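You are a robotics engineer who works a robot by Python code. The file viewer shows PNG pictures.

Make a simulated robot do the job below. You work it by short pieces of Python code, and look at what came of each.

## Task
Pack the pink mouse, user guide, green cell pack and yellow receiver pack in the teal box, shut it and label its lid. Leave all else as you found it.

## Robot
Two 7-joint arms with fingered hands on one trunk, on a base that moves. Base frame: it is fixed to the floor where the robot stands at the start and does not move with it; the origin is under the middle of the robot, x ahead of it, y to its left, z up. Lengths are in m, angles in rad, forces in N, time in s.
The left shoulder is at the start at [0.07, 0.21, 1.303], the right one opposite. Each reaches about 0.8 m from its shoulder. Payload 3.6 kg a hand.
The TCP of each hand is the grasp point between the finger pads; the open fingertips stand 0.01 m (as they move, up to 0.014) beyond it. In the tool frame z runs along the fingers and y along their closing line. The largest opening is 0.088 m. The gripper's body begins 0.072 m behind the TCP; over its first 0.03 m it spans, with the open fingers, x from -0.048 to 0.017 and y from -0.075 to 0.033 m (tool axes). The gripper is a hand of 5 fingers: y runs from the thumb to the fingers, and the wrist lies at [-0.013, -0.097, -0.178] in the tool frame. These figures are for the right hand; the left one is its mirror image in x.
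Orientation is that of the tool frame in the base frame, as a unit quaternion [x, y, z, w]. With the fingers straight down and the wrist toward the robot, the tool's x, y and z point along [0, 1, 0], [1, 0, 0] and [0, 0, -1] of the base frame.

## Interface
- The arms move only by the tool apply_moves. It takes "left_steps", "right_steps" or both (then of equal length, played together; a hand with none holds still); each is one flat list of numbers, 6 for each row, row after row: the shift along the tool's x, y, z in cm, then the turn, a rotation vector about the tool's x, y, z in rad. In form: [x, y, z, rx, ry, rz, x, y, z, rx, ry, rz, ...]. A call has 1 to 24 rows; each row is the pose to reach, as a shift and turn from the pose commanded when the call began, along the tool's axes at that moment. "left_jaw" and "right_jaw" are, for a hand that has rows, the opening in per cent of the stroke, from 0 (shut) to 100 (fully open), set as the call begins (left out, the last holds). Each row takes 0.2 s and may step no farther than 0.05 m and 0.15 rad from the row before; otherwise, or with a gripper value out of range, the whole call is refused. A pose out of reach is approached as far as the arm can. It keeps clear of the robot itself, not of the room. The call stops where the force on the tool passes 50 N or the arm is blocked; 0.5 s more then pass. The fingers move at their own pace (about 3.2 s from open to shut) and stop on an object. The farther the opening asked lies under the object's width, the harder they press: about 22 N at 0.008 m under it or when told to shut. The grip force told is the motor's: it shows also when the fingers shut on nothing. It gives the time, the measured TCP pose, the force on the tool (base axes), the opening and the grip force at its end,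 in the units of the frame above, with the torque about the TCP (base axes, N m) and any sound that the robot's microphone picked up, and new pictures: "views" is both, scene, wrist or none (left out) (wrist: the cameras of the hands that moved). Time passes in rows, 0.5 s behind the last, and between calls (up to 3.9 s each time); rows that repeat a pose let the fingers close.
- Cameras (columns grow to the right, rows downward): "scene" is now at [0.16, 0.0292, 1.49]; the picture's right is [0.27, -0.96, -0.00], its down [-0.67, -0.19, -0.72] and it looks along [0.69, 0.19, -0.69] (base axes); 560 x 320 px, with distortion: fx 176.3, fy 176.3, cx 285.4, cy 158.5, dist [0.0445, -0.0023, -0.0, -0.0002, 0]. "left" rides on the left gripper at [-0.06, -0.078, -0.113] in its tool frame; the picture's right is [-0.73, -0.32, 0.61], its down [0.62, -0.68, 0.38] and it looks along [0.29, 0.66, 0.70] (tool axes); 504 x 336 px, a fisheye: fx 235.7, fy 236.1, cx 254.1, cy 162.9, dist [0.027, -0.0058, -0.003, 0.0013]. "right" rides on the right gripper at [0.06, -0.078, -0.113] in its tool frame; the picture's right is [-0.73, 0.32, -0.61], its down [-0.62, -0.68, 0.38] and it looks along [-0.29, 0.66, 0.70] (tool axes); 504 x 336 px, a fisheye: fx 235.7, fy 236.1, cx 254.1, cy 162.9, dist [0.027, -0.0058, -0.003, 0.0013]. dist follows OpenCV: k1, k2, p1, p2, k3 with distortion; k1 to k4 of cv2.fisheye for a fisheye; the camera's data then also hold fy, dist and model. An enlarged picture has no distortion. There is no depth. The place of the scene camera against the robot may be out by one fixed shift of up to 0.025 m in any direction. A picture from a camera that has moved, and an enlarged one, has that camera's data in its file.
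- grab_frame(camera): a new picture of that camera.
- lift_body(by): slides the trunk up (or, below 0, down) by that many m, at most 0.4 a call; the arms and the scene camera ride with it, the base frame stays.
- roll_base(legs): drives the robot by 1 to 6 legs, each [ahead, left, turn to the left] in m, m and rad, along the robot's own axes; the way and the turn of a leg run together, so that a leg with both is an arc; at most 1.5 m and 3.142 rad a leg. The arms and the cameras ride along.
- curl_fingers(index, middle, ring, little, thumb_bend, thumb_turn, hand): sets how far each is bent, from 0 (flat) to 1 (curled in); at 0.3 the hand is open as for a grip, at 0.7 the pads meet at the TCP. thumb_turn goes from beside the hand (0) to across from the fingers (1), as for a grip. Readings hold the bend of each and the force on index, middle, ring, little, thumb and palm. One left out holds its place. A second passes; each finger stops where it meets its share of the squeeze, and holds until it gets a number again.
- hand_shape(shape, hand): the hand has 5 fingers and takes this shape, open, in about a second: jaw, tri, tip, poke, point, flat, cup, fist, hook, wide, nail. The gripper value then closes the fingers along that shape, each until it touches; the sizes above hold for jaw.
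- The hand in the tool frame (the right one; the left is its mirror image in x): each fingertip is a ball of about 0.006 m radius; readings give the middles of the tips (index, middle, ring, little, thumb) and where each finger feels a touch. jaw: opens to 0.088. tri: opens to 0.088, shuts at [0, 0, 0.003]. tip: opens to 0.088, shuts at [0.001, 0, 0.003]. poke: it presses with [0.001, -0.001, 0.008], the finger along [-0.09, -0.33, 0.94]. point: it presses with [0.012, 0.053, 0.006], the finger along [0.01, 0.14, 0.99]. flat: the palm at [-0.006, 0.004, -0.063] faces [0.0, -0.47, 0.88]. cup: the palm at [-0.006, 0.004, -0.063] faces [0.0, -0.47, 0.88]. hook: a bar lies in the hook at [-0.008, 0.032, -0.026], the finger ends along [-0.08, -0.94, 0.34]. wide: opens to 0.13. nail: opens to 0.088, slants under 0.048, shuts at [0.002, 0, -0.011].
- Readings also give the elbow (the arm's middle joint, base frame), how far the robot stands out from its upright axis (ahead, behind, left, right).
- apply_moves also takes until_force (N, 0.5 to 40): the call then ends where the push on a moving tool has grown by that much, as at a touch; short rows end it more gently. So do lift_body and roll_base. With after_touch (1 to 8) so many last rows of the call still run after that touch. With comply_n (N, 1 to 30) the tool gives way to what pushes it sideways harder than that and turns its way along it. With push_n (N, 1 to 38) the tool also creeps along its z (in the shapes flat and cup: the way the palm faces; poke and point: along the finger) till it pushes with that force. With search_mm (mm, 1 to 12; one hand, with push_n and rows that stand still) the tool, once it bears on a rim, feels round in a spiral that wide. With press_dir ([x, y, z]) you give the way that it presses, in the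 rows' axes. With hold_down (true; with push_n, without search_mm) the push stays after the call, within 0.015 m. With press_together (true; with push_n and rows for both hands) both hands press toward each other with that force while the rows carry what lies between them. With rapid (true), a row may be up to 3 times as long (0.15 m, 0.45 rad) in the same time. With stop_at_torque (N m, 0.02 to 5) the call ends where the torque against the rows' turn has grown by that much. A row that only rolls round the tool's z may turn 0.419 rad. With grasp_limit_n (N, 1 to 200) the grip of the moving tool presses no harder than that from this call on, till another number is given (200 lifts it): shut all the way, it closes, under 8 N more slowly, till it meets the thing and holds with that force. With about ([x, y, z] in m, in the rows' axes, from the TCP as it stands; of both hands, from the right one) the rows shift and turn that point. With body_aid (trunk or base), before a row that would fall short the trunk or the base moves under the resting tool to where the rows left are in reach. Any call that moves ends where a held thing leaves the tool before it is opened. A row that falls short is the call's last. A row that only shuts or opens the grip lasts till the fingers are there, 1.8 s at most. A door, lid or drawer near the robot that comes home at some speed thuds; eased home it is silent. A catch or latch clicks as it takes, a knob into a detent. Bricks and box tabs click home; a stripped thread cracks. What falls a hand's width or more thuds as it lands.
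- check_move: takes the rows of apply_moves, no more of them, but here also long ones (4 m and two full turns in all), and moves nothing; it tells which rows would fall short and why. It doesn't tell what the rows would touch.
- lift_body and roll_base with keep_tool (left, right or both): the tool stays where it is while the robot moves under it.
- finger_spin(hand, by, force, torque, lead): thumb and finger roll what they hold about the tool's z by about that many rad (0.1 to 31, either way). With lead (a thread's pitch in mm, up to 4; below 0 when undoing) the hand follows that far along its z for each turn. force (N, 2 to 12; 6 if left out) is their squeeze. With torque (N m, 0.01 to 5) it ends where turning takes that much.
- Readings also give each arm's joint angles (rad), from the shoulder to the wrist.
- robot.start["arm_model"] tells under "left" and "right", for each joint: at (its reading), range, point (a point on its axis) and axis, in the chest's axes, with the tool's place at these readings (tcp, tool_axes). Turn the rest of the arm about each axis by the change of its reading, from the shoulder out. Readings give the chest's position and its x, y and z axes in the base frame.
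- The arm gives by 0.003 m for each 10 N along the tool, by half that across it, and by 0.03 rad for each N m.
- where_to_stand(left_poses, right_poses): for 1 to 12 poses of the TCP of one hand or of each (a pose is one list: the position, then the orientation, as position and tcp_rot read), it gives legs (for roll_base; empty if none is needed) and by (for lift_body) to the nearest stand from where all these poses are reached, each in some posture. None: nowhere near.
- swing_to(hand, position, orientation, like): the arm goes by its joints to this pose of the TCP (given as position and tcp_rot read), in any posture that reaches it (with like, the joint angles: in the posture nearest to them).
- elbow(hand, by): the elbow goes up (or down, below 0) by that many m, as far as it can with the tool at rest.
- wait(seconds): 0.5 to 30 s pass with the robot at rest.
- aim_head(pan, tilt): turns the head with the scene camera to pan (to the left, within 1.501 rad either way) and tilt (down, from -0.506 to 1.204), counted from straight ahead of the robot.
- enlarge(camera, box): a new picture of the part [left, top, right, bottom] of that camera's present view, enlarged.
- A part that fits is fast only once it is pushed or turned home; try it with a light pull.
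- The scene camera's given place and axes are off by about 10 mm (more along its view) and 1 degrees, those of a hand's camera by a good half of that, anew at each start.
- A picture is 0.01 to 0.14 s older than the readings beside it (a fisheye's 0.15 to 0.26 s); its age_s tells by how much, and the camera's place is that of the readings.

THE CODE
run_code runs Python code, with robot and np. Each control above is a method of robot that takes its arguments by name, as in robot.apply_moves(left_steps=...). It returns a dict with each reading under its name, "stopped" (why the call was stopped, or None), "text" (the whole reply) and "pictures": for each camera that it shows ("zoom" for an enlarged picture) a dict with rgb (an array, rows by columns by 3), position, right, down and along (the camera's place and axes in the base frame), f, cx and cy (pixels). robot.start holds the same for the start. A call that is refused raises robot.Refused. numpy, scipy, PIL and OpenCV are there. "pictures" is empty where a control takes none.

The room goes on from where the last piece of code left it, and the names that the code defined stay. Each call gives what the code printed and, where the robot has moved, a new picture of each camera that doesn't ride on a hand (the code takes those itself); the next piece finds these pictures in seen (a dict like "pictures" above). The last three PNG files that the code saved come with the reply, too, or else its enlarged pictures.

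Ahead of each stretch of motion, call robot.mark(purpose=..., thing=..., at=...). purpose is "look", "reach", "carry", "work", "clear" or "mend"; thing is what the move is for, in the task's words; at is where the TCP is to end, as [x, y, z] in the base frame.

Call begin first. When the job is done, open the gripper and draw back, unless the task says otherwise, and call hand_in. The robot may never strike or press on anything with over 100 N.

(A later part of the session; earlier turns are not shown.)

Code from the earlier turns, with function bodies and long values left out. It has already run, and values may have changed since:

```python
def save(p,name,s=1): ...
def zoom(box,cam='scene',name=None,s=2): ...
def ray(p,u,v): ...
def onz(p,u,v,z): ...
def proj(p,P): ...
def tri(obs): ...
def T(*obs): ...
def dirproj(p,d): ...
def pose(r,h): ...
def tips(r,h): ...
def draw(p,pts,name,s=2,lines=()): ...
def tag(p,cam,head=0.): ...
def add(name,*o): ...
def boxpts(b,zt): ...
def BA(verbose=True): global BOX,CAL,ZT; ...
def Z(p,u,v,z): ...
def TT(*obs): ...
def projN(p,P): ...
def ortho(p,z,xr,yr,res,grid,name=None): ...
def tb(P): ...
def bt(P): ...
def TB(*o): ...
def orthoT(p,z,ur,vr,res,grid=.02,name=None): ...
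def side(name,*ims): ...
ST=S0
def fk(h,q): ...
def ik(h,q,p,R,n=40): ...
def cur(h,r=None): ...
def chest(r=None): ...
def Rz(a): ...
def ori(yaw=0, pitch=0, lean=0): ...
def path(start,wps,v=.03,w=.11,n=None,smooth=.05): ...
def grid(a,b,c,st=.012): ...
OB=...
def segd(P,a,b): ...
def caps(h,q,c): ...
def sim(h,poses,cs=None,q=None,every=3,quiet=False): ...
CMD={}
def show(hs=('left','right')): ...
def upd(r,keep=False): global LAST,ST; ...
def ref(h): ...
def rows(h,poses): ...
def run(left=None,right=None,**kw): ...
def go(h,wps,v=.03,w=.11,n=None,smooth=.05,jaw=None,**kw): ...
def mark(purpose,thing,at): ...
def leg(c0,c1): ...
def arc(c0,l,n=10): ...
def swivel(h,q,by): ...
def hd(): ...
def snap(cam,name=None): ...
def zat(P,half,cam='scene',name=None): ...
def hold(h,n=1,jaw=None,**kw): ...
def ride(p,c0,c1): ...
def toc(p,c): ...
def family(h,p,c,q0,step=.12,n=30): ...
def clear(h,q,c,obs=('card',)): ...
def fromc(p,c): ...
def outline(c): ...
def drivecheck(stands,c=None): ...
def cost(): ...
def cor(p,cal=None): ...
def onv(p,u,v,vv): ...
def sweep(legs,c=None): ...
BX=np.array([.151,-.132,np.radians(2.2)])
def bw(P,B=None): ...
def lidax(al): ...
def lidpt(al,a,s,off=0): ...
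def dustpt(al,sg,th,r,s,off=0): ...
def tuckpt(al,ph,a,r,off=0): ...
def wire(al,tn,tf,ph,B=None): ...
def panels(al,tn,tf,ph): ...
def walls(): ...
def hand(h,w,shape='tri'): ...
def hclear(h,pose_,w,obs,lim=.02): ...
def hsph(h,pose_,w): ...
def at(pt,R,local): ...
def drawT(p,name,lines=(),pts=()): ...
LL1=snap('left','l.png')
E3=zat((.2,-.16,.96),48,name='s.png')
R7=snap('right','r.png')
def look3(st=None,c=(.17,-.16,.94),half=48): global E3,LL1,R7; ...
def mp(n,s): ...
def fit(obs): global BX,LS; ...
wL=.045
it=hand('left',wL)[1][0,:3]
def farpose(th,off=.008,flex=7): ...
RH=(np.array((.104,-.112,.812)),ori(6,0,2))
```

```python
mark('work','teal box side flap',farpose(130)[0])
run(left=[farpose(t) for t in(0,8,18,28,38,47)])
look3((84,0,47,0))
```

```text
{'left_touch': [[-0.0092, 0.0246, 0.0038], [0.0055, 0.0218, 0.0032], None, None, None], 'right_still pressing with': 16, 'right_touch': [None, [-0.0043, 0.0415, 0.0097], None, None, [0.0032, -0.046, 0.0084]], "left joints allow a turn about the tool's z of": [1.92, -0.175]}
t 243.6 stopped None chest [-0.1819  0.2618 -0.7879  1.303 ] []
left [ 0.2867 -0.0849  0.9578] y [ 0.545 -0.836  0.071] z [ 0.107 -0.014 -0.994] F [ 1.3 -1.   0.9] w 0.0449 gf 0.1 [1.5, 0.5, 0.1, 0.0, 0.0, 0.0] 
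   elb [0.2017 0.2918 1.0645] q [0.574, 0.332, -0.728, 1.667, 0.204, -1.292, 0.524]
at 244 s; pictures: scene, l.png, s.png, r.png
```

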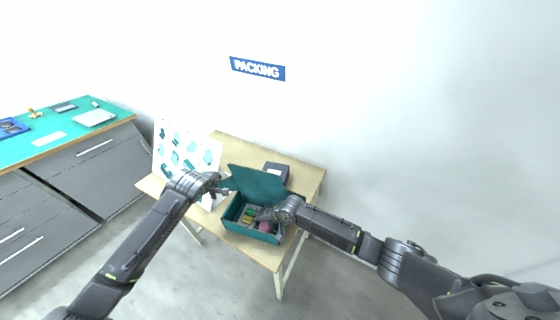

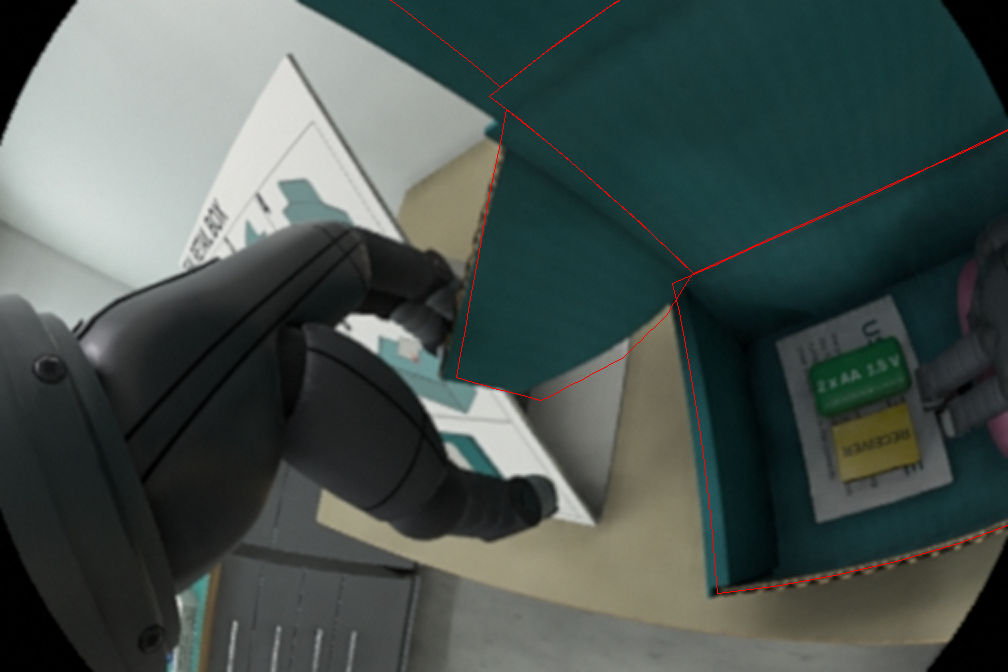

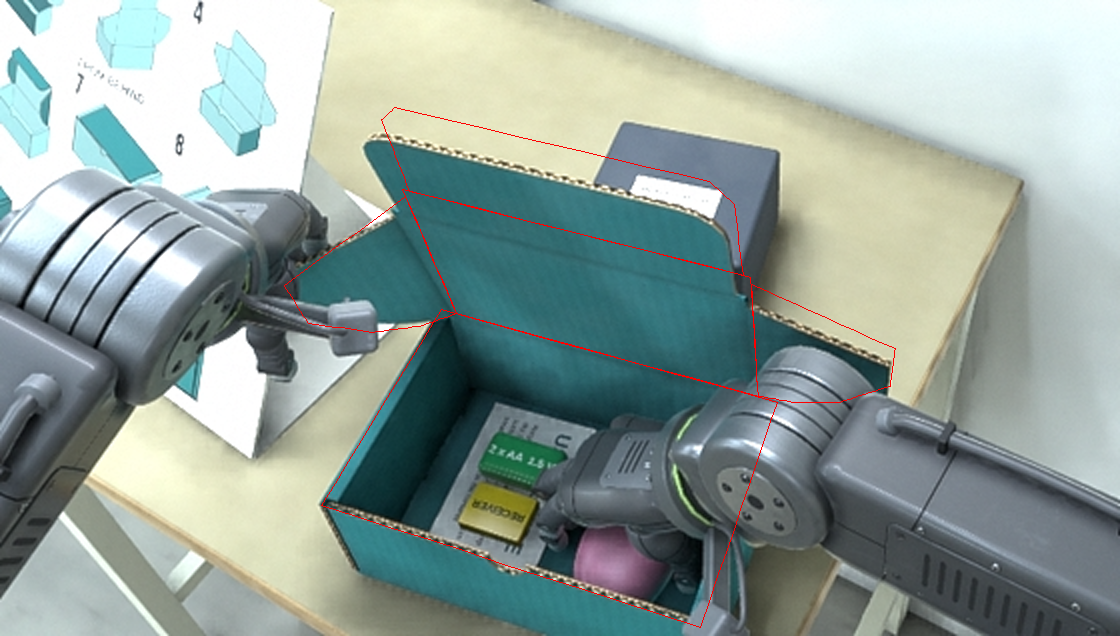

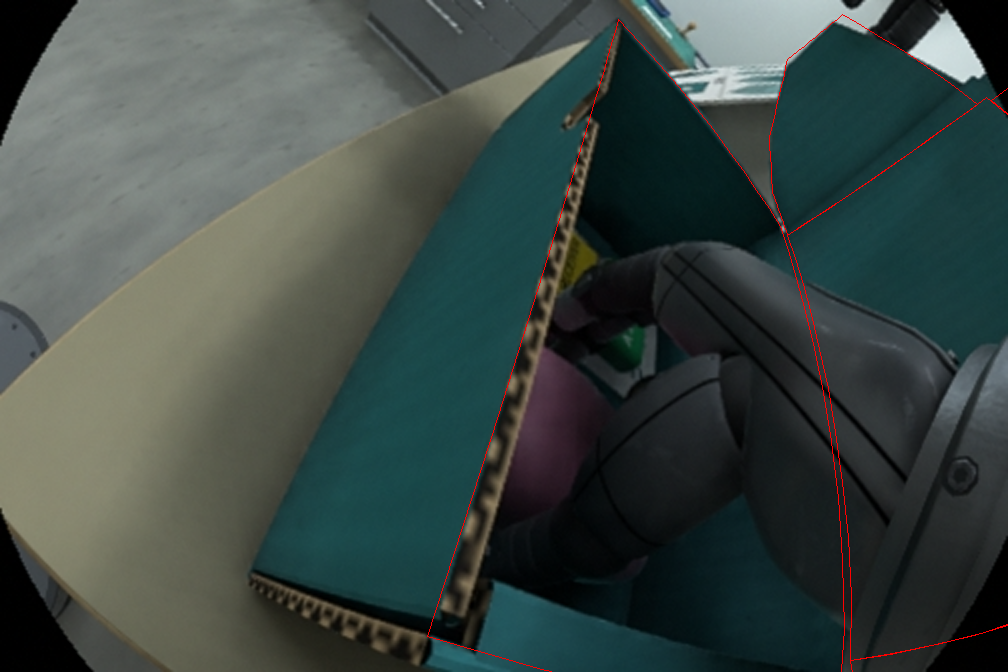

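```python
def farpose(th,al,off=.008):
    R=ori(np.interp(th,[0,60,140],[297,305,312]),np.interp(th,[0,90,140],[3,5,14]),np.interp(th,[0,50,100,140],[-10,-4,0,5]))
    return at(bw(dustpt(al,1,th,.06,.075,off)),R,it)
run(left=[farpose(t,np.interp(t,[47,90,130],[80,83,87])) for t in(50,60,72,84,96,108,119,127,130)])
LLa=snap('left')
run(left=[farpose(t,85) for t in(122,110,97,88)])
look3((85,0,105,0))
```

```text
{'left_touch': [[-0.0142, 0.0356, -0.0129], None, None, None, None], 'right_still pressing with': 16, 'right_touch': [None, [-0.0042, 0.041, 0.0101], None, None, [0.0034, -0.0456, 0.0092]], "left joints allow a turn about the tool's z of": [3.84, -0.349]}
t 246.7 stopped None chest [-0.182   0.2632 -0.7878  1.3027] []
left [ 0.2027 -0.0894  0.9552] y [ 0.653 -0.728  0.208] z [ 0.091 -0.198 -0.976] F [1.9 0.5 1. ] w 0.0446 gf 0.0 [1.3, 0.1, 0.0, 0.0, 0.0, 0.0] 
   elb [0.1486 0.3065 1.0293] q [0.382, 0.244, -0.787, 1.852, -0.112, -1.286, 0.831]
{'right_still pressing with': 16, 'right_touch': [None, [-0.0035, 0.042, 0.0097], None, None, [0.0036, -0.0454, 0.0087]], "left joints allow a turn about the tool's z of": [2.443, 0.0]}
t 248.0 stopped None chest [-0.1818  0.2629 -0.7878  1.3027] []
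left [ 0.2446 -0.0721  0.9581] y [ 0.606 -0.791  0.082] z [ 0.062 -0.055 -0.997] F [-0.2 -0.6  0.6] w 0.0441 gf 0.0 [0.3, 0.0, 0.1, 0.0, 0.1, 0.0] 
   elb [0.1815 0.3077 1.0499] q [0.476, 0.314, -0.731, 1.803, 0.112, -1.356, 0.658]
at 248 s; pictures: scene, l.png, s.png, r.png
```

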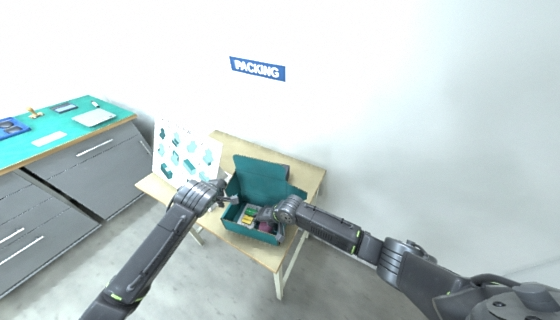

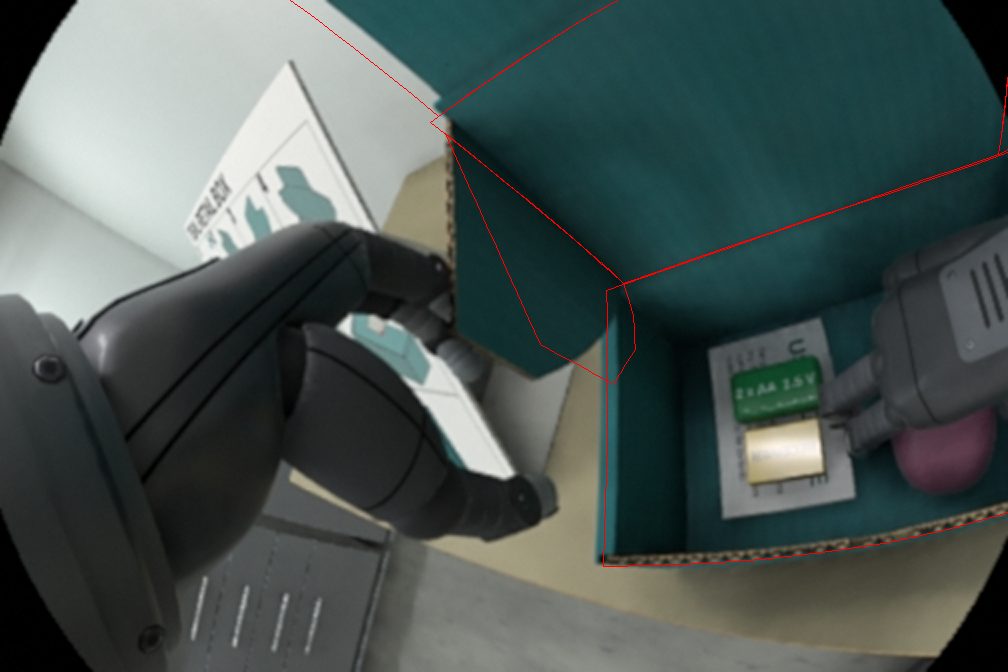

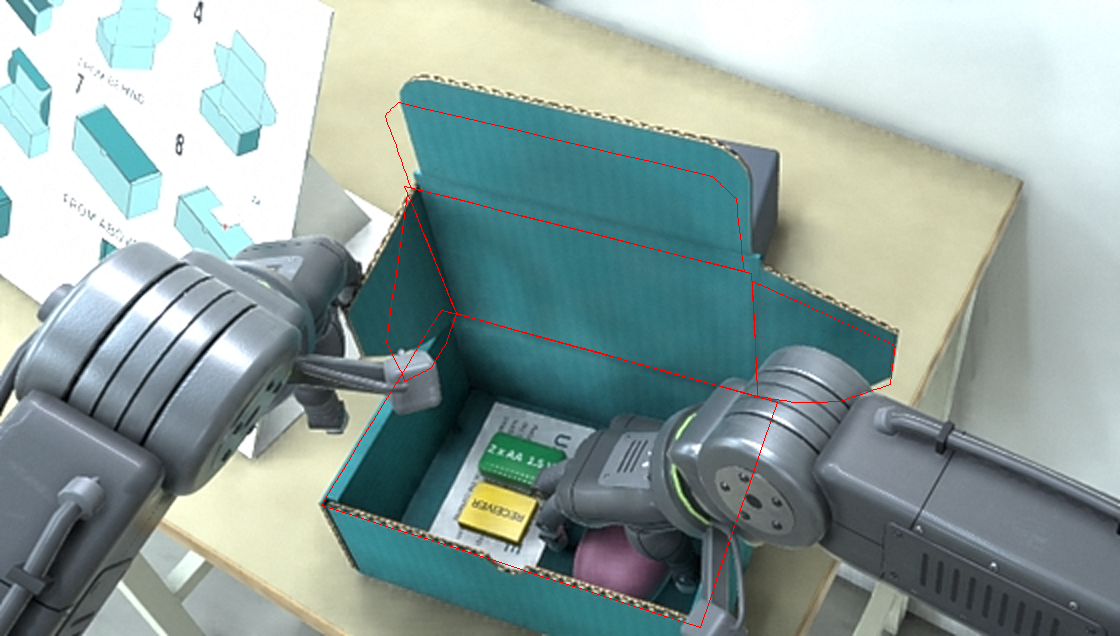

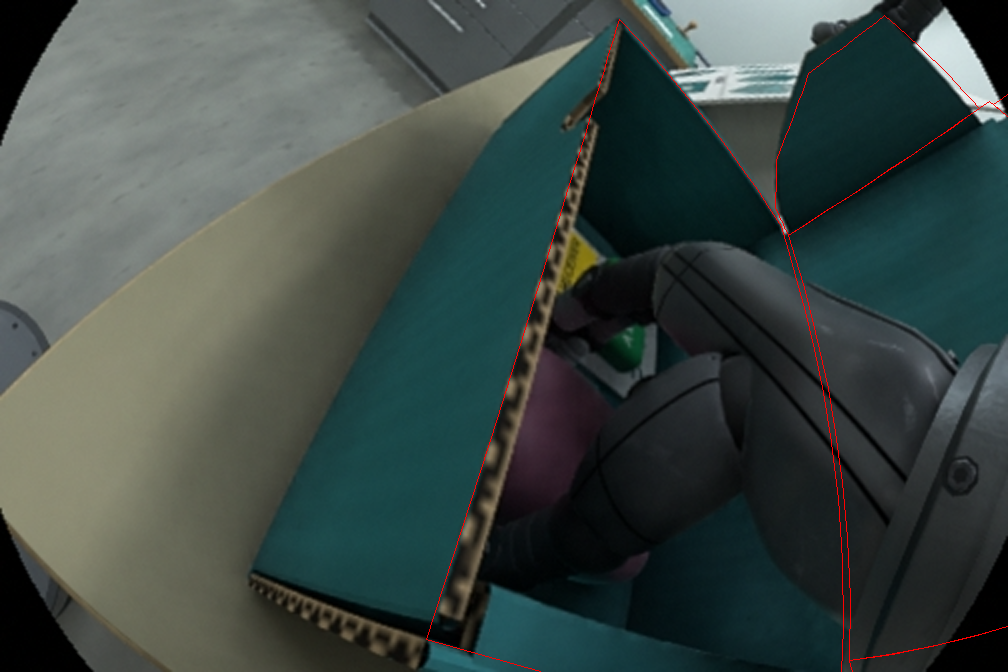

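```python
LS=np.array([89,0,85,0.])
fit([(E3,'fft',319,503),(E3,'nft',700,629),(E3,'ffb',357,571),(E3,'lf',413,175),(E3,'ln',761,257),(E3,'tf',405,81),(E3,'tn',742,156),(E3,'f1',345,312),(E3,'n1',900,331),(LL1,'fft',596,563),(LL1,'lf',434,104),(LL1,'f1',453,335),(LL1,'f2',533,378)])
drawT(LLa,'l.png',wire(92,0,122,0))
def farpose(th,al,off=.008):
    R=ori(np.interp(th,[0,60,130,165],[297,305,311,290]),np.interp(th,[0,90,130,165],[3,5,14,38]),np.interp(th,[0,50,100,140],[-10,-4,0,5]))
    return at(bw(dustpt(al,1,th,.06,.075,off)),R,it)
for th in(130,140,150,160,168):
    print(th,hclear('left',farpose(th,96),wL,{**panels(96,0,th,0),'rh':hsph('right',cur('right'),.068)},.025))
```

```text
box [ 0.1495 -0.1168] yaw 10.3 al,tn,tf,ph [90.1 -1.5 84.2 -0.1] res [0.4 1.  0.4 2.1 1.1 0.4 0.6 1.  0.4 1.5 1.2 0.5 2.1]
130 {'far': [('itip', 0.002), ('idip', 0.003), ('ipip', 0.008)]}
140 {'far': [('itip', 0.002), ('idip', 0.004), ('ipip', 0.011)]}
150 {'far': [('itip', 0.002), ('idip', 0.005), ('mtip', 0.013)]}
160 {'lidp': [('itip', 0.022)], 'far': [('itip', 0.002), ('idip', 0.007), ('mtip', 0.01)]}
168 {'lidp': [('itip', 0.014), ('mtip', 0.017), ('idip', 0.021)], 'far': [('itip', 0.002), ('mtip', 0.008), ('idip', 0.008)]}
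at 248 s; pictures: l.png
```

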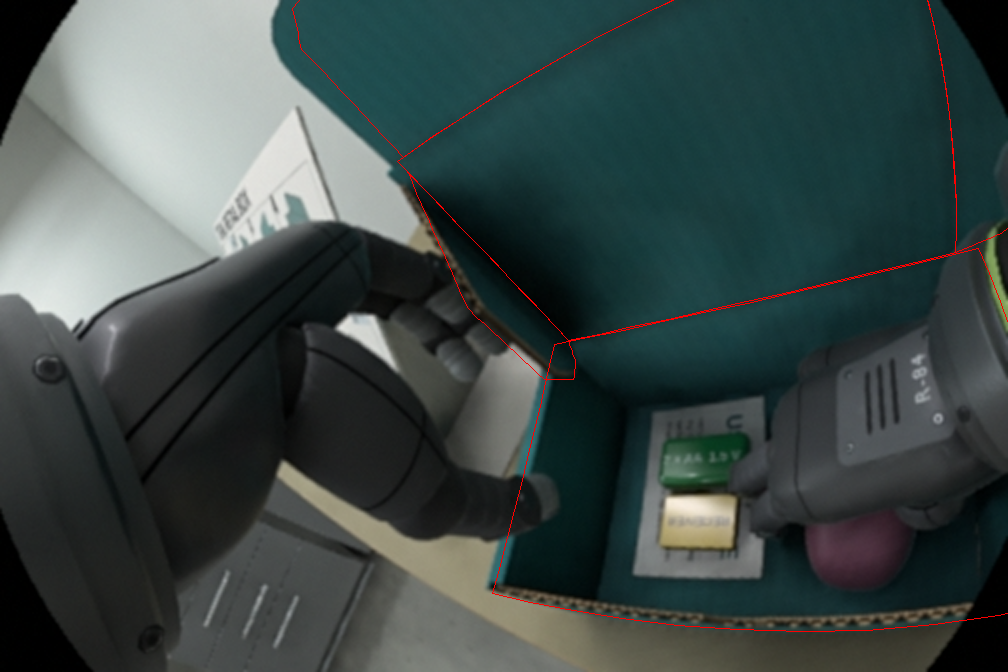

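```python
mark('work','teal box side flap',farpose(168,93)[0])
P=[farpose(t,np.interp(t,[90,130,168],[87,90,93])) for t in(96,108,120,131,139,146,153,160,165,169,169,169)]
sim('left',P,every=4)
run(left=P)
look3((93,0,166,0))
```

```text
0 [ 0.235 -0.074  0.958] err0.000 q [ 0.46  0.3  -0.74  1.81  0.07 -1.34  0.69] elb [0.17 0.31 1.04] {}
4 [ 0.199 -0.101  0.953] err0.000 q [ 0.35  0.28 -0.81  1.84 -0.18 -1.07  0.85] elb [0.15 0.32 1.03] {}
8 [ 0.196 -0.13   0.946] err0.000 q [ 0.3   0.33 -0.82  1.69 -0.34 -0.5   0.91] elb [0.15 0.34 1.03] {}
11 [ 0.195 -0.135  0.946] err0.000 q [ 0.31  0.32 -0.82  1.68 -0.34 -0.5   0.91] elb [0.15 0.34 1.03] {}
{'left_mean force': [-0.27, 1.1, -0.2], 'left_touch': [[-0.011, 0.0297, 0.0096], None, None, None, None], 'right_mean force': [-1.32, -0.29, 15.36], 'right_still pressing with': 16, 'right_touch': [[0.0109, 0.0436, 0.0096], [-0.0045, 0.0396, 0.0102], None, None, [0.003, -0.0453, 0.0075]], "left joints allow a turn about the tool's z of": [5.411, -0.698]}
t 251.2 stopped None chest [-0.1818  0.2632 -0.7879  1.3023] []
left [ 0.1973 -0.1354  0.9476] y [ 0.321 -0.721  0.614] z [ 0.147 -0.603 -0.784] F [ 0.   1.4 -0.8] w 0.0447 gf 0.1 [1.2, 0.0, 0.0, 0.0, 0.0, 0.1] 
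   elb [0.1485 0.3413 1.0247] q [0.307, 0.323, -0.82, 1.691, -0.344, -0.503, 0.911]
at 251 s; pictures: scene, l.png, s.png, r.png
```

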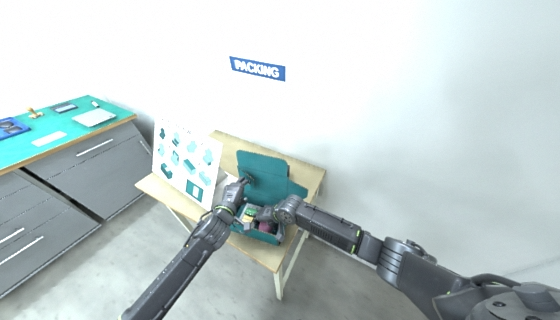

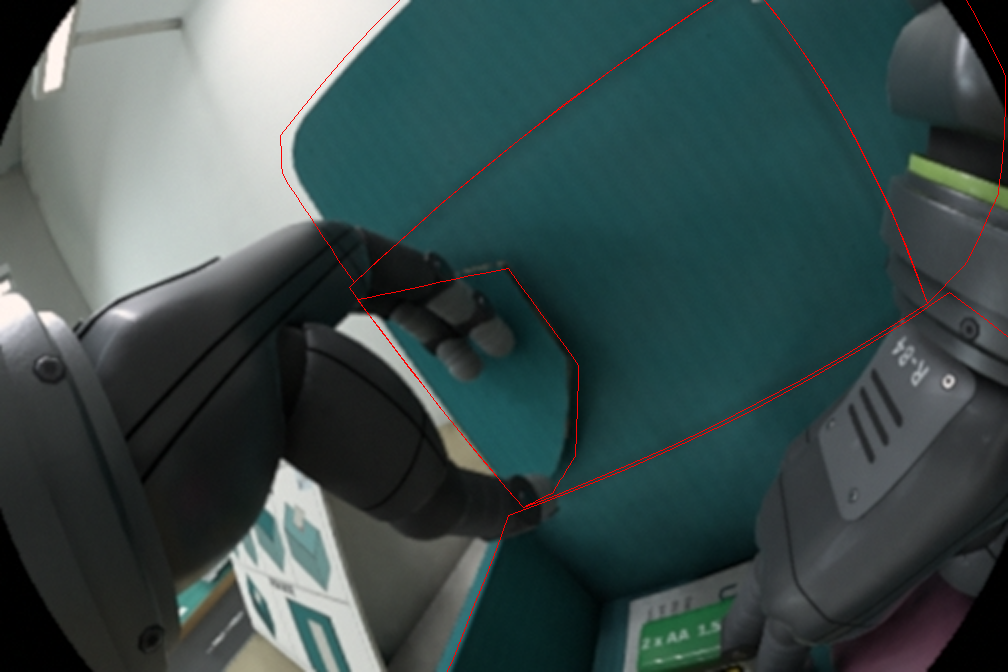

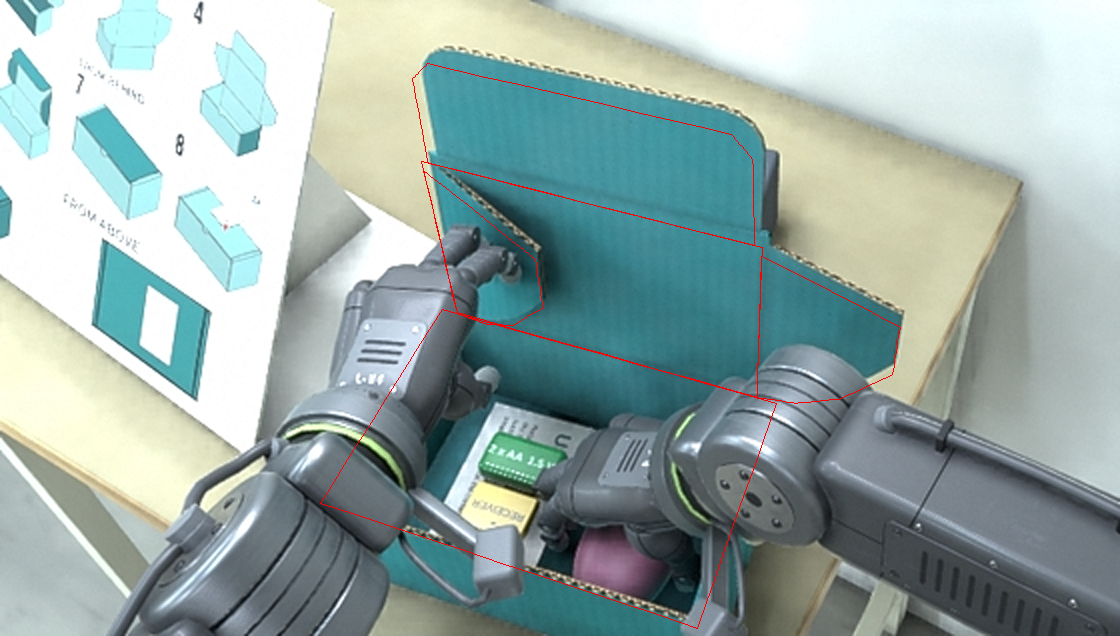

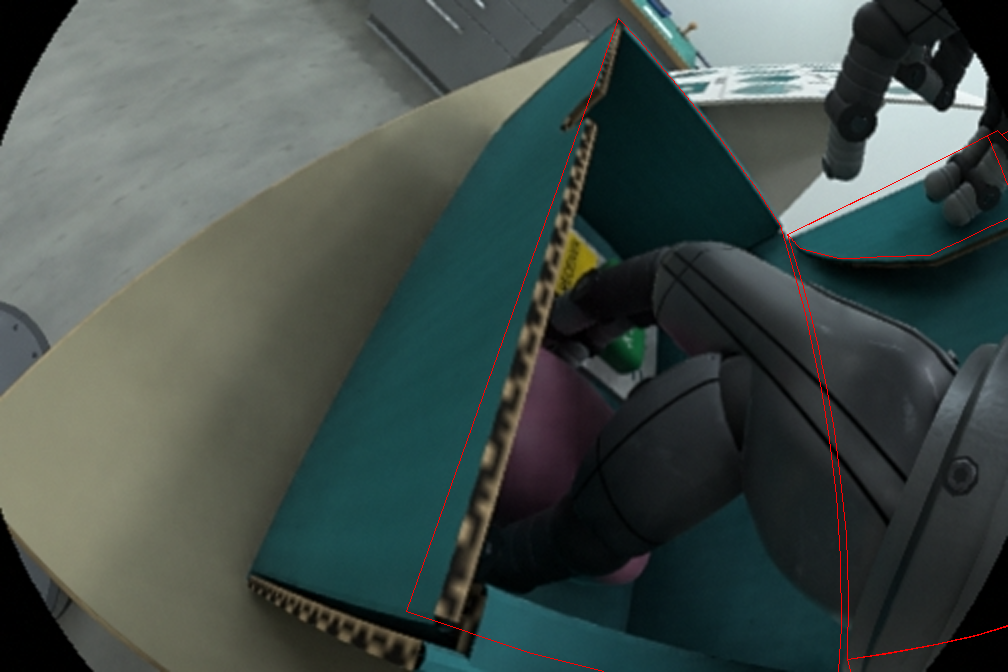

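```python
yb=np.degrees(BX[2])
LH=(bw((.03,.0655,.868)),ori(270+yb,20,0))
mark('reach','teal box',LH[0])
P=path(ref('left'),[farpose(150,92),(bw((.045,.045,.955)),ori(295,22,0)),(bw((.03,.07,.93)),LH[1]),(bw((.03,.068,.91)),None)],v=.02)
run(left=P)
look3((91,0,108,0))
```

```text
{'right_still pressing with': 16, 'right_touch': [[0.0112, 0.0431, 0.0088], [-0.0048, 0.0395, 0.0103], None, None, [0.0033, -0.0456, 0.0081]], "left joints allow a turn about the tool's z of": [0.873, -1.222]}
t 253.9 stopped None chest [-0.1816  0.2632 -0.7878  1.3024] []
left [ 0.1668 -0.0459  0.9114] y [ 0.169 -0.926  0.338] z [ 0.065 -0.332 -0.941] F [-0.7  0.4  0.4] w 0.0445 gf 0.0 [0.0, 0.0, 0.0, 0.1, 0.0, 0.0] 
   elb [0.1978 0.3946 1.0539] q [0.34, 0.593, -0.976, 1.936, 0.098, -0.73, 0.62]
at 254 s; pictures: scene, l.png, s.png, r.png
```

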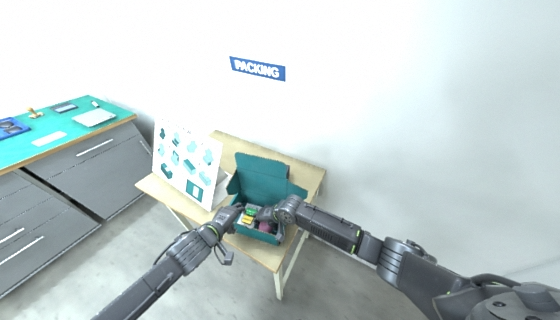

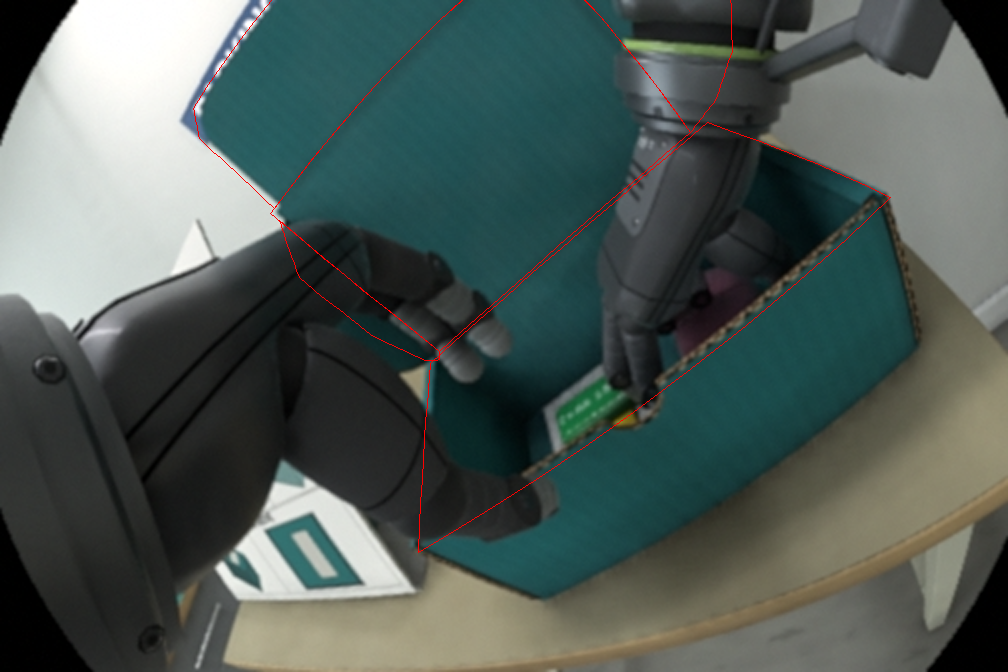

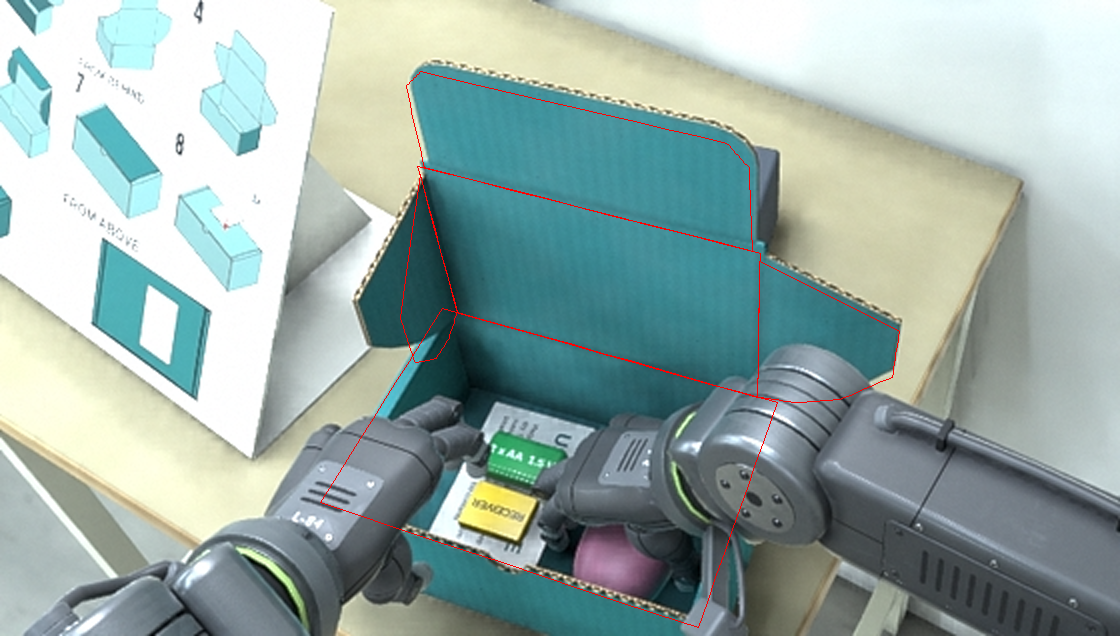

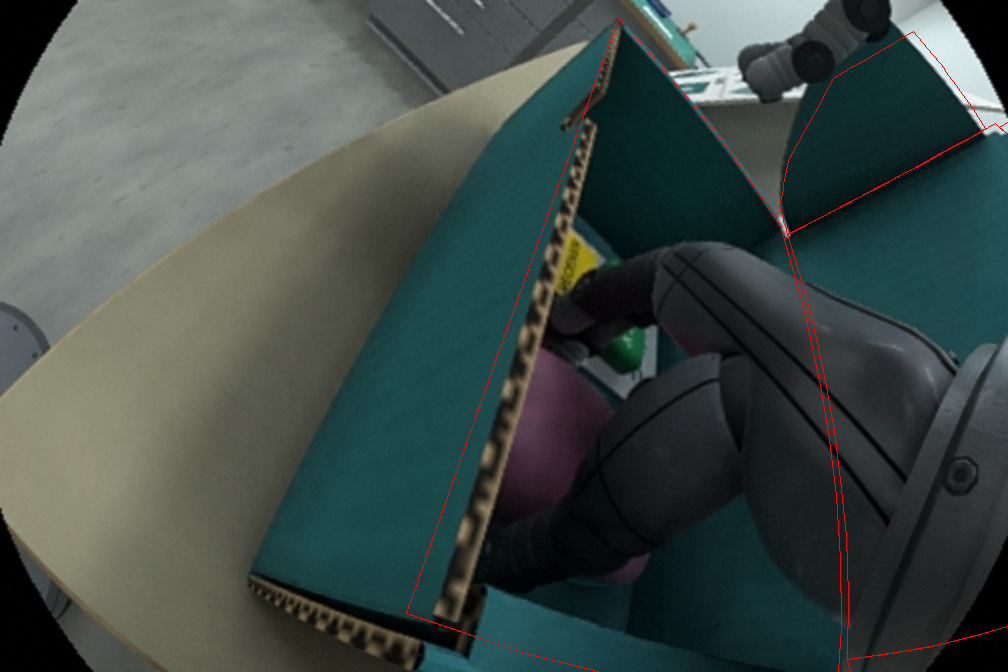

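```python
fit([(E3,'nft',700,628),(E3,'lf',421,163),(E3,'ln',767,243),(E3,'tf',413,67),(E3,'tn',749,139),(E3,'f1',354,301),(E3,'f2',370,345),(E3,'n1',901,320),(LL1,'fft',416,548),(LL1,'nft',888,196),(LL1,'nfb',921,341),(LL1,'ffb',541,600),(R7,'fft',618,17)])
```

```text
box [ 0.1496 -0.1181] yaw 10.5 al,tn,tf,ph [92.9 -1.6 87.4  0.4] res [1.3 1.3 1.5 0.5 0.6 0.4 1.  0.3 1.  0.5 1.  1.8 1.1]
at 254 s; pictures: none, as the robot has not moved
```

```python
yb=np.degrees(BX[2])
LH=(bw((.036,.0655,.867)),ori(270+yb,10,0))
wR=.05;itR=hand('right',wR)[1][0,:3]
def nearpose(th,al=None,off=.008):
    if al is None:al=np.interp(th,[0,15,47,90,130,170],[89,84,81,85,90,94])
    R=ori(np.interp(th,[0,60,130,165],[305,320,325,320]),np.interp(th,[0,90,130,165],[10,10,20,38]),np.interp(th,[0,60,165],[-6,-4,-4]))
    return at(bw(dustpt(al,-1,th,.06,.075,off)),R,itR),al
N0=nearpose(0,93,.016)[0]
P=path(cur('right'),[((.105,-.11,.90),None),((.06,-.115,.96),ori(350,12,0)),(N0[0]+[0,.035,.045],ori(315,14,-4)),(N0[0]+[0,0,.042],N0[1]),N0],smooth=.025)
for p in P[3:]:print(hclear('right',p,.06,{**panels(93,0,87,0),'w':walls(),'lh':hsph('left',LH,.01)},.015))
q=sim('right',P)
for th in range(0,171,17):
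    p,al=nearpose(th);print(th,hclear('right',p,wR,{**panels(al,th,87,0),'w':walls(),'lh':hsph('left',LH,.01)},.015))
q=sim('right',[nearpose(t)[0] for t in range(0,171,10)],q=q)
```

```text
{}
{}
{}
{}
{}
{}
{}
{}
{}
{'near': [('mtip', 0.015)]}
{'near': [('mtip', 0.013)]}
{'near': [('itip', 0.009)]}
{'near': [('itip', 0.013)]}
{'near': [('itip', 0.014), ('idip', 0.015)]}
{'near': [('ipip', 0.012), ('itip', 0.015), ('idip', 0.015)]}
0 [ 0.106 -0.11   0.823] err0.000 q [ 0.36  0.45 -0.84  1.58  0.65 -0.85 -0.19] elb [-0.28 -0.1   1.04] {}
3 [ 0.103 -0.11   0.898] err0.000 q [ 0.4   0.52 -0.79  1.81  0.67 -1.06 -0.09] elb [-0.29 -0.12  1.06] {}
6 [ 0.066 -0.114  0.951] err0.000 q [ 0.2   0.63 -0.63  2.12  0.49 -1.02  0.2 ] elb [-0.35 -0.1   1.05] {}
9 [ 0.031 -0.139  0.976] err0.000 q [ 0.04  0.65 -0.47  2.27  0.3  -1.1   0.45] elb [-0.38 -0.08  1.05] {}
12 [-0.003 -0.167  0.996] err0.000 q [-0.06  0.61 -0.33  2.37  0.14 -1.24  0.64] elb [-0.39 -0.06  1.05] {}
15 [-0.013 -0.209  0.99 ] err0.000 q [-0.01  0.54 -0.26  2.29  0.1  -1.37  0.75] elb [-0.37 -0.06  1.04] {}
17 [-0.013 -0.21   0.956] err0.000 q [-0.06  0.53 -0.28  2.21  0.05 -1.25  0.76] elb [-0.38 -0.04  1.03] {}
0 {'near': [('itip', 0.002), ('idip', 0.005), ('ipip', 0.006)]}
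17 {'near': [('itip', 0.002), ('idip', 0.006), ('ipip', 0.008)]}
34 {'near': [('itip', 0.002), ('idip', 0.006), ('ipip', 0.008)]}
51 {'near': [('itip', 0.002), ('idip', 0.004), ('ipip', 0.007)]}
68 {'near': [('itip', 0.002), ('idip', 0.002), ('ipip', 0.006)]}
85 {'near': [('idip', 0.001), ('itip', 0.002), ('ipip', 0.005)]}
102 {'near': [('idip', 0.0), ('itip', 0.002), ('ipip', 0.005)]}
119 {'near': [('idip', 0.001), ('itip', 0.002), ('mdip', 0.005)]}
136 {'near': [('mdip', 0.002), ('itip', 0.002), ('mtip', 0.002)]}
153 {'near': [('mtip', -0.002), ('mdip', 0.001), ('itip', 0.002)]}
170 {'lidp': [('mtip', 0.003), ('mdip', 0.006), ('itip', 0.013)], 'near': [('mtip', -0.004), ('mdip', -0.001), ('itip', 0.002)]}
0 [-0.015 -0.197  0.957] err0.000 q [-0.09  0.52 -0.29  2.25  0.02 -1.27  0.77] elb [-0.38 -0.04  1.03] {}
3 [-0.021 -0.161  0.954] err0.000 q [-0.16  0.57 -0.33  2.32  0.03 -1.22  0.73] elb [-0.4  -0.03  1.04] {}
6 [-0.009 -0.137  0.95 ] err0.000 q [-0.15  0.58 -0.4   2.33  0.06 -1.19  0.66] elb [-0.4  -0.04  1.04] {}
9 [ 0.017 -0.124  0.952] err0.000 q [-0.07  0.52 -0.47  2.29  0.04 -1.22  0.63] elb [-0.38 -0.04  1.03] {}
12 [ 0.05  -0.128  0.952] err0.000 q [-0.05  0.47 -0.51  2.22 -0.06 -1.06  0.64] elb [-0.36 -0.03  1.02] {}
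15 [ 0.081 -0.146  0.948] err0.000 q [-0.1   0.36 -0.49  2.08 -0.34 -0.78  0.73] elb [-0.35  0.    1.01] {}
17 [ 0.097 -0.166  0.944] err0.000 q [-0.12  0.25 -0.43  1.96 -0.55 -0.58  0.82] elb [-0.34  0.03  1.  ] {}
at 254 s; pictures: none, as the robot has not moved
```

```python
mark('reach','teal box',LH[0])
go('left',[LH],n=5,jaw=25)
hold('left',1,jaw=0,grasp_limit_n=14)
hold('left',5,push_n=8,hold_down=True)
mark('reach','teal box side flap',N0[0])
P=path(cur('right'),[((.105,-.11,.90),None),((.06,-.115,.96),ori(350,12,0)),(N0[0]+[0,.035,.045],ori(315,14,-4)),(N0[0]+[0,0,.044],N0[1]),N0],smooth=.025)
run(right=P[:4]);run(right=P[4:],right_jaw=57)
look3((93,0,87,0),c=(.12,-.16,.94))
```

```text
{'right_still pressing with': 16, 'right_touch': [[0.0107, 0.0432, 0.009], [-0.0035, 0.04, 0.0095], None, None, [0.0028, -0.045, 0.0082]], "left joints allow a turn about the tool's z of": [3.665, -1.222]}
t 255.4 stopped None chest [-0.1814  0.2624 -0.7878  1.302 ] []
left [ 0.1727 -0.0503  0.8679] y [ 0.183 -0.968  0.174] z [ 0.033 -0.171 -0.985] F [-0.1 -0.4 -0.1] w 0.0201 gf 0.2 [0.0, 0.0, 0.1, 0.1, 0.0, 0.1] 
   elb [0.204  0.365  1.0583] q [0.429, 0.532, -1.044, 1.773, 0.241, -0.801, 0.55]
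{'left_mean force': [-0.92, 1.05, -0.04], 'left_touch': [[-0.0077, -0.0031, 0.0019], [0.0084, -0.0028, 0.0], None, None, [-0.0001, -0.0063, 0.0031]], 'right_mean force': [-1.57, -0.86, 16.12], 'right_still pressing with': 16, 'right_touch': [[0.0095, 0.0436, 0.0087], [-0.0043, 0.0394, 0.0099], None, None, [0.0022, -0.0444, 0.0083]], "left joints allow a turn about the tool's z of": [3.665, -1.222]}
t 257.3 stopped None chest [-0.1814  0.2627 -0.7878  1.302 ] []
left [ 0.1731 -0.0489  0.8665] y [ 0.183 -0.968  0.171] z [ 0.031 -0.168 -0.985] F [-0.9  1.9  0. ] w 0.0018 gf 14.3 [6.3, 3.4, 0.1, 0.0, 12.3, 0.0] 
   elb [0.204  0.365  1.0583] q [0.429, 0.532, -1.044, 1.772, 0.239, -0.801, 0.552]
{'left_mean force': [-1.89, 2.97, 5.23], 'left_still pressing with': 8, 'left_touch': [[-0.0081, -0.0039, 0.0024], [0.0082, -0.0036, -0.0005], None, None, [0.001, -0.0061, 0.0017]], 'right_mean force': [-0.72, -1.0, 15.4], 'right_still pressing with': 16, 'right_touch': [[0.0094, 0.0425, 0.0084], [-0.0042, 0.0389, 0.0095], None, None, [0.0034, -0.0446, 0.009]], "left joints allow a turn about the tool's z of": [0.698, -1.222]}
t 258.5 stopped None chest [-0.1813  0.2633 -0.7878  1.3028] []
left [ 0.1721 -0.0498  0.8664] y [ 0.183 -0.967  0.176] z [ 0.033 -0.173 -0.984] F [-0.9  4.6  6.7] w 0.0019 gf 14.0 [6.8, 3.9, 0.0, 0.0, 15.2, 0.0] 
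   elb [0.2035 0.3628 1.0548] q [0.428, 0.529, -1.044, 1.765, 0.239, -0.794, 0.55]
{'left_still pressing with': 8, 'left_touch': [[-0.0043, -0.0028, 0.0023], [0.0074, -0.0031, 0.0002], None, None, [-0.0005, -0.0059, 0.0029]], "right joints allow a turn about the tool's z of": [1.222, -2.618]}
t 260.6 stopped None chest [-0.1823  0.262  -0.7878  1.3034] []
right [ 0.1054 -0.1097  0.8876] y [0.995 0.103 0.004] z [ 0.007 -0.034 -0.999] F [-0.2  0.3 -0.5] w 0.0688 gf 0.1 [0.0, 0.0, 0.1, 0.0, 0.0, 0.0] 
   elb [-0.2847 -0.1161  1.0548] q [0.396, 0.501, -0.805, 1.787, 0.653, -1.044, -0.094]
{'left_still pressing with': 8, 'left_touch': [[-0.0041, -0.003, 0.002], [0.0074, -0.0022, 0.0], None, None, [0.001, -0.0063, 0.0038]], "right joints allow a turn about the tool's z of": [0.524, -4.712]}
t 264.2 stopped None chest [-0.1829  0.2619 -0.7878  1.3034] []
right [-0.0111 -0.2103  0.9518] y [ 0.558 -0.812  0.173] z [ 0.18  -0.086 -0.98 ] F [ 0.  -0.1 -0.2] w 0.0494 gf 0.1 [0.0, 0.0, 0.0, 0.1, 0.1, 0.0] 
   elb [-0.3763 -0.0383  1.0312] q [-0.079, 0.501, -0.271, 2.206, 0.033, -1.241, 0.731]
at 264 s; pictures: scene, l.png, s.png, r.png
```

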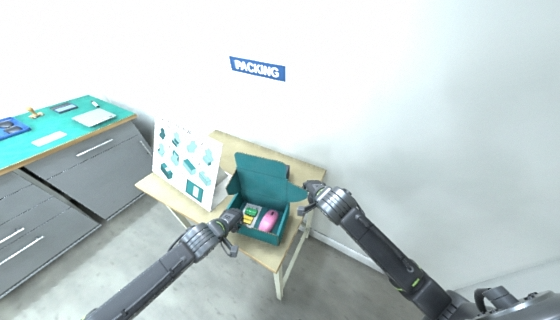

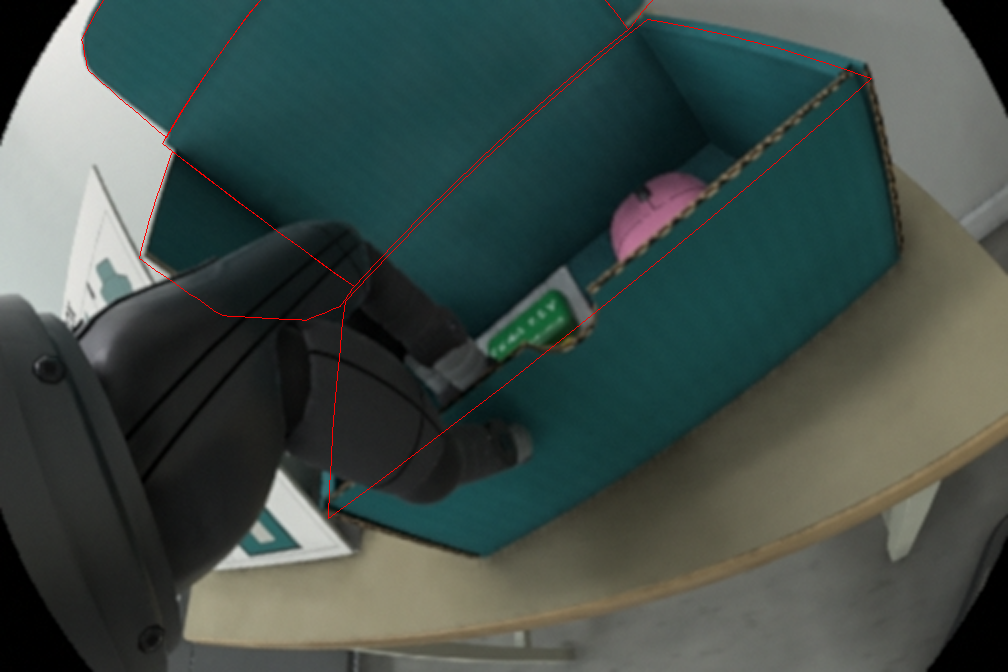

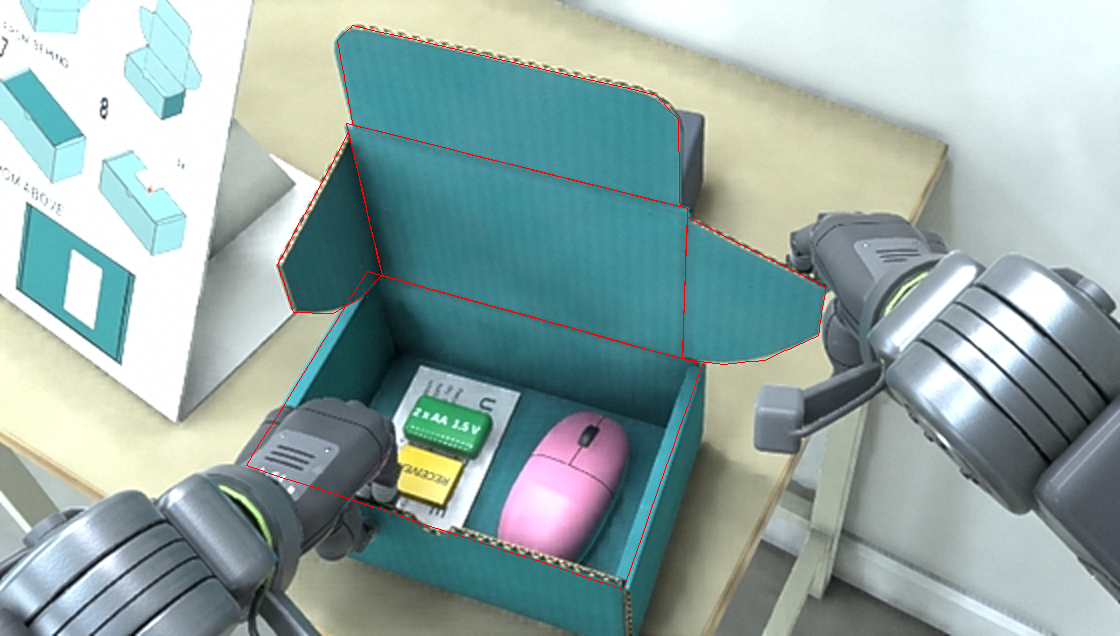

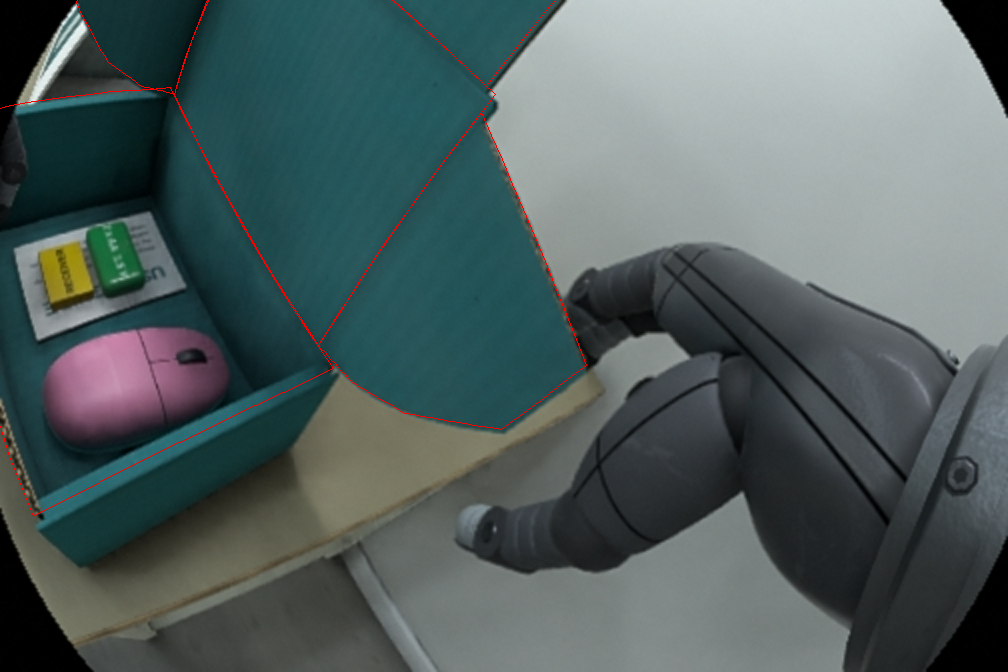

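```python
mark('work','teal box side flap',nearpose(168)[0][0])
CMD.pop('right',None)
run(right=[nearpose(0,92)[0]]+[nearpose(t)[0] for t in(3,12,22,33,45,57,69,80)])
look3((83,75,87,0),c=(.12,-.16,.94))
```

```text
{'left_still pressing with': 8, 'left_touch': [[-0.0034, -0.0028, 0.0023], [0.0079, -0.0023, 0.0003], None, None, [0.0023, -0.0064, 0.0018]], 'right_touch': [[0.0139, 0.0375, -0.009], None, None, None, None], "right joints allow a turn about the tool's z of": [0.698, -5.061]}
t 266.6 stopped None chest [-0.1826  0.2621 -0.7879  1.3043] []
right [ 0.0087 -0.1282  0.9496] y [ 0.759 -0.628  0.173] z [ 0.178 -0.055 -0.982] F [-1.9 -0.7  0. ] w 0.0484 gf 0.2 [1.6, 0.1, 0.1, 0.0, 0.0, 0.1] 
   elb [-0.3825 -0.0309  1.0337] q [-0.112, 0.515, -0.442, 2.313, 0.03, -1.215, 0.625]
at 267 s; pictures: scene, l.png, s.png, r.png
```

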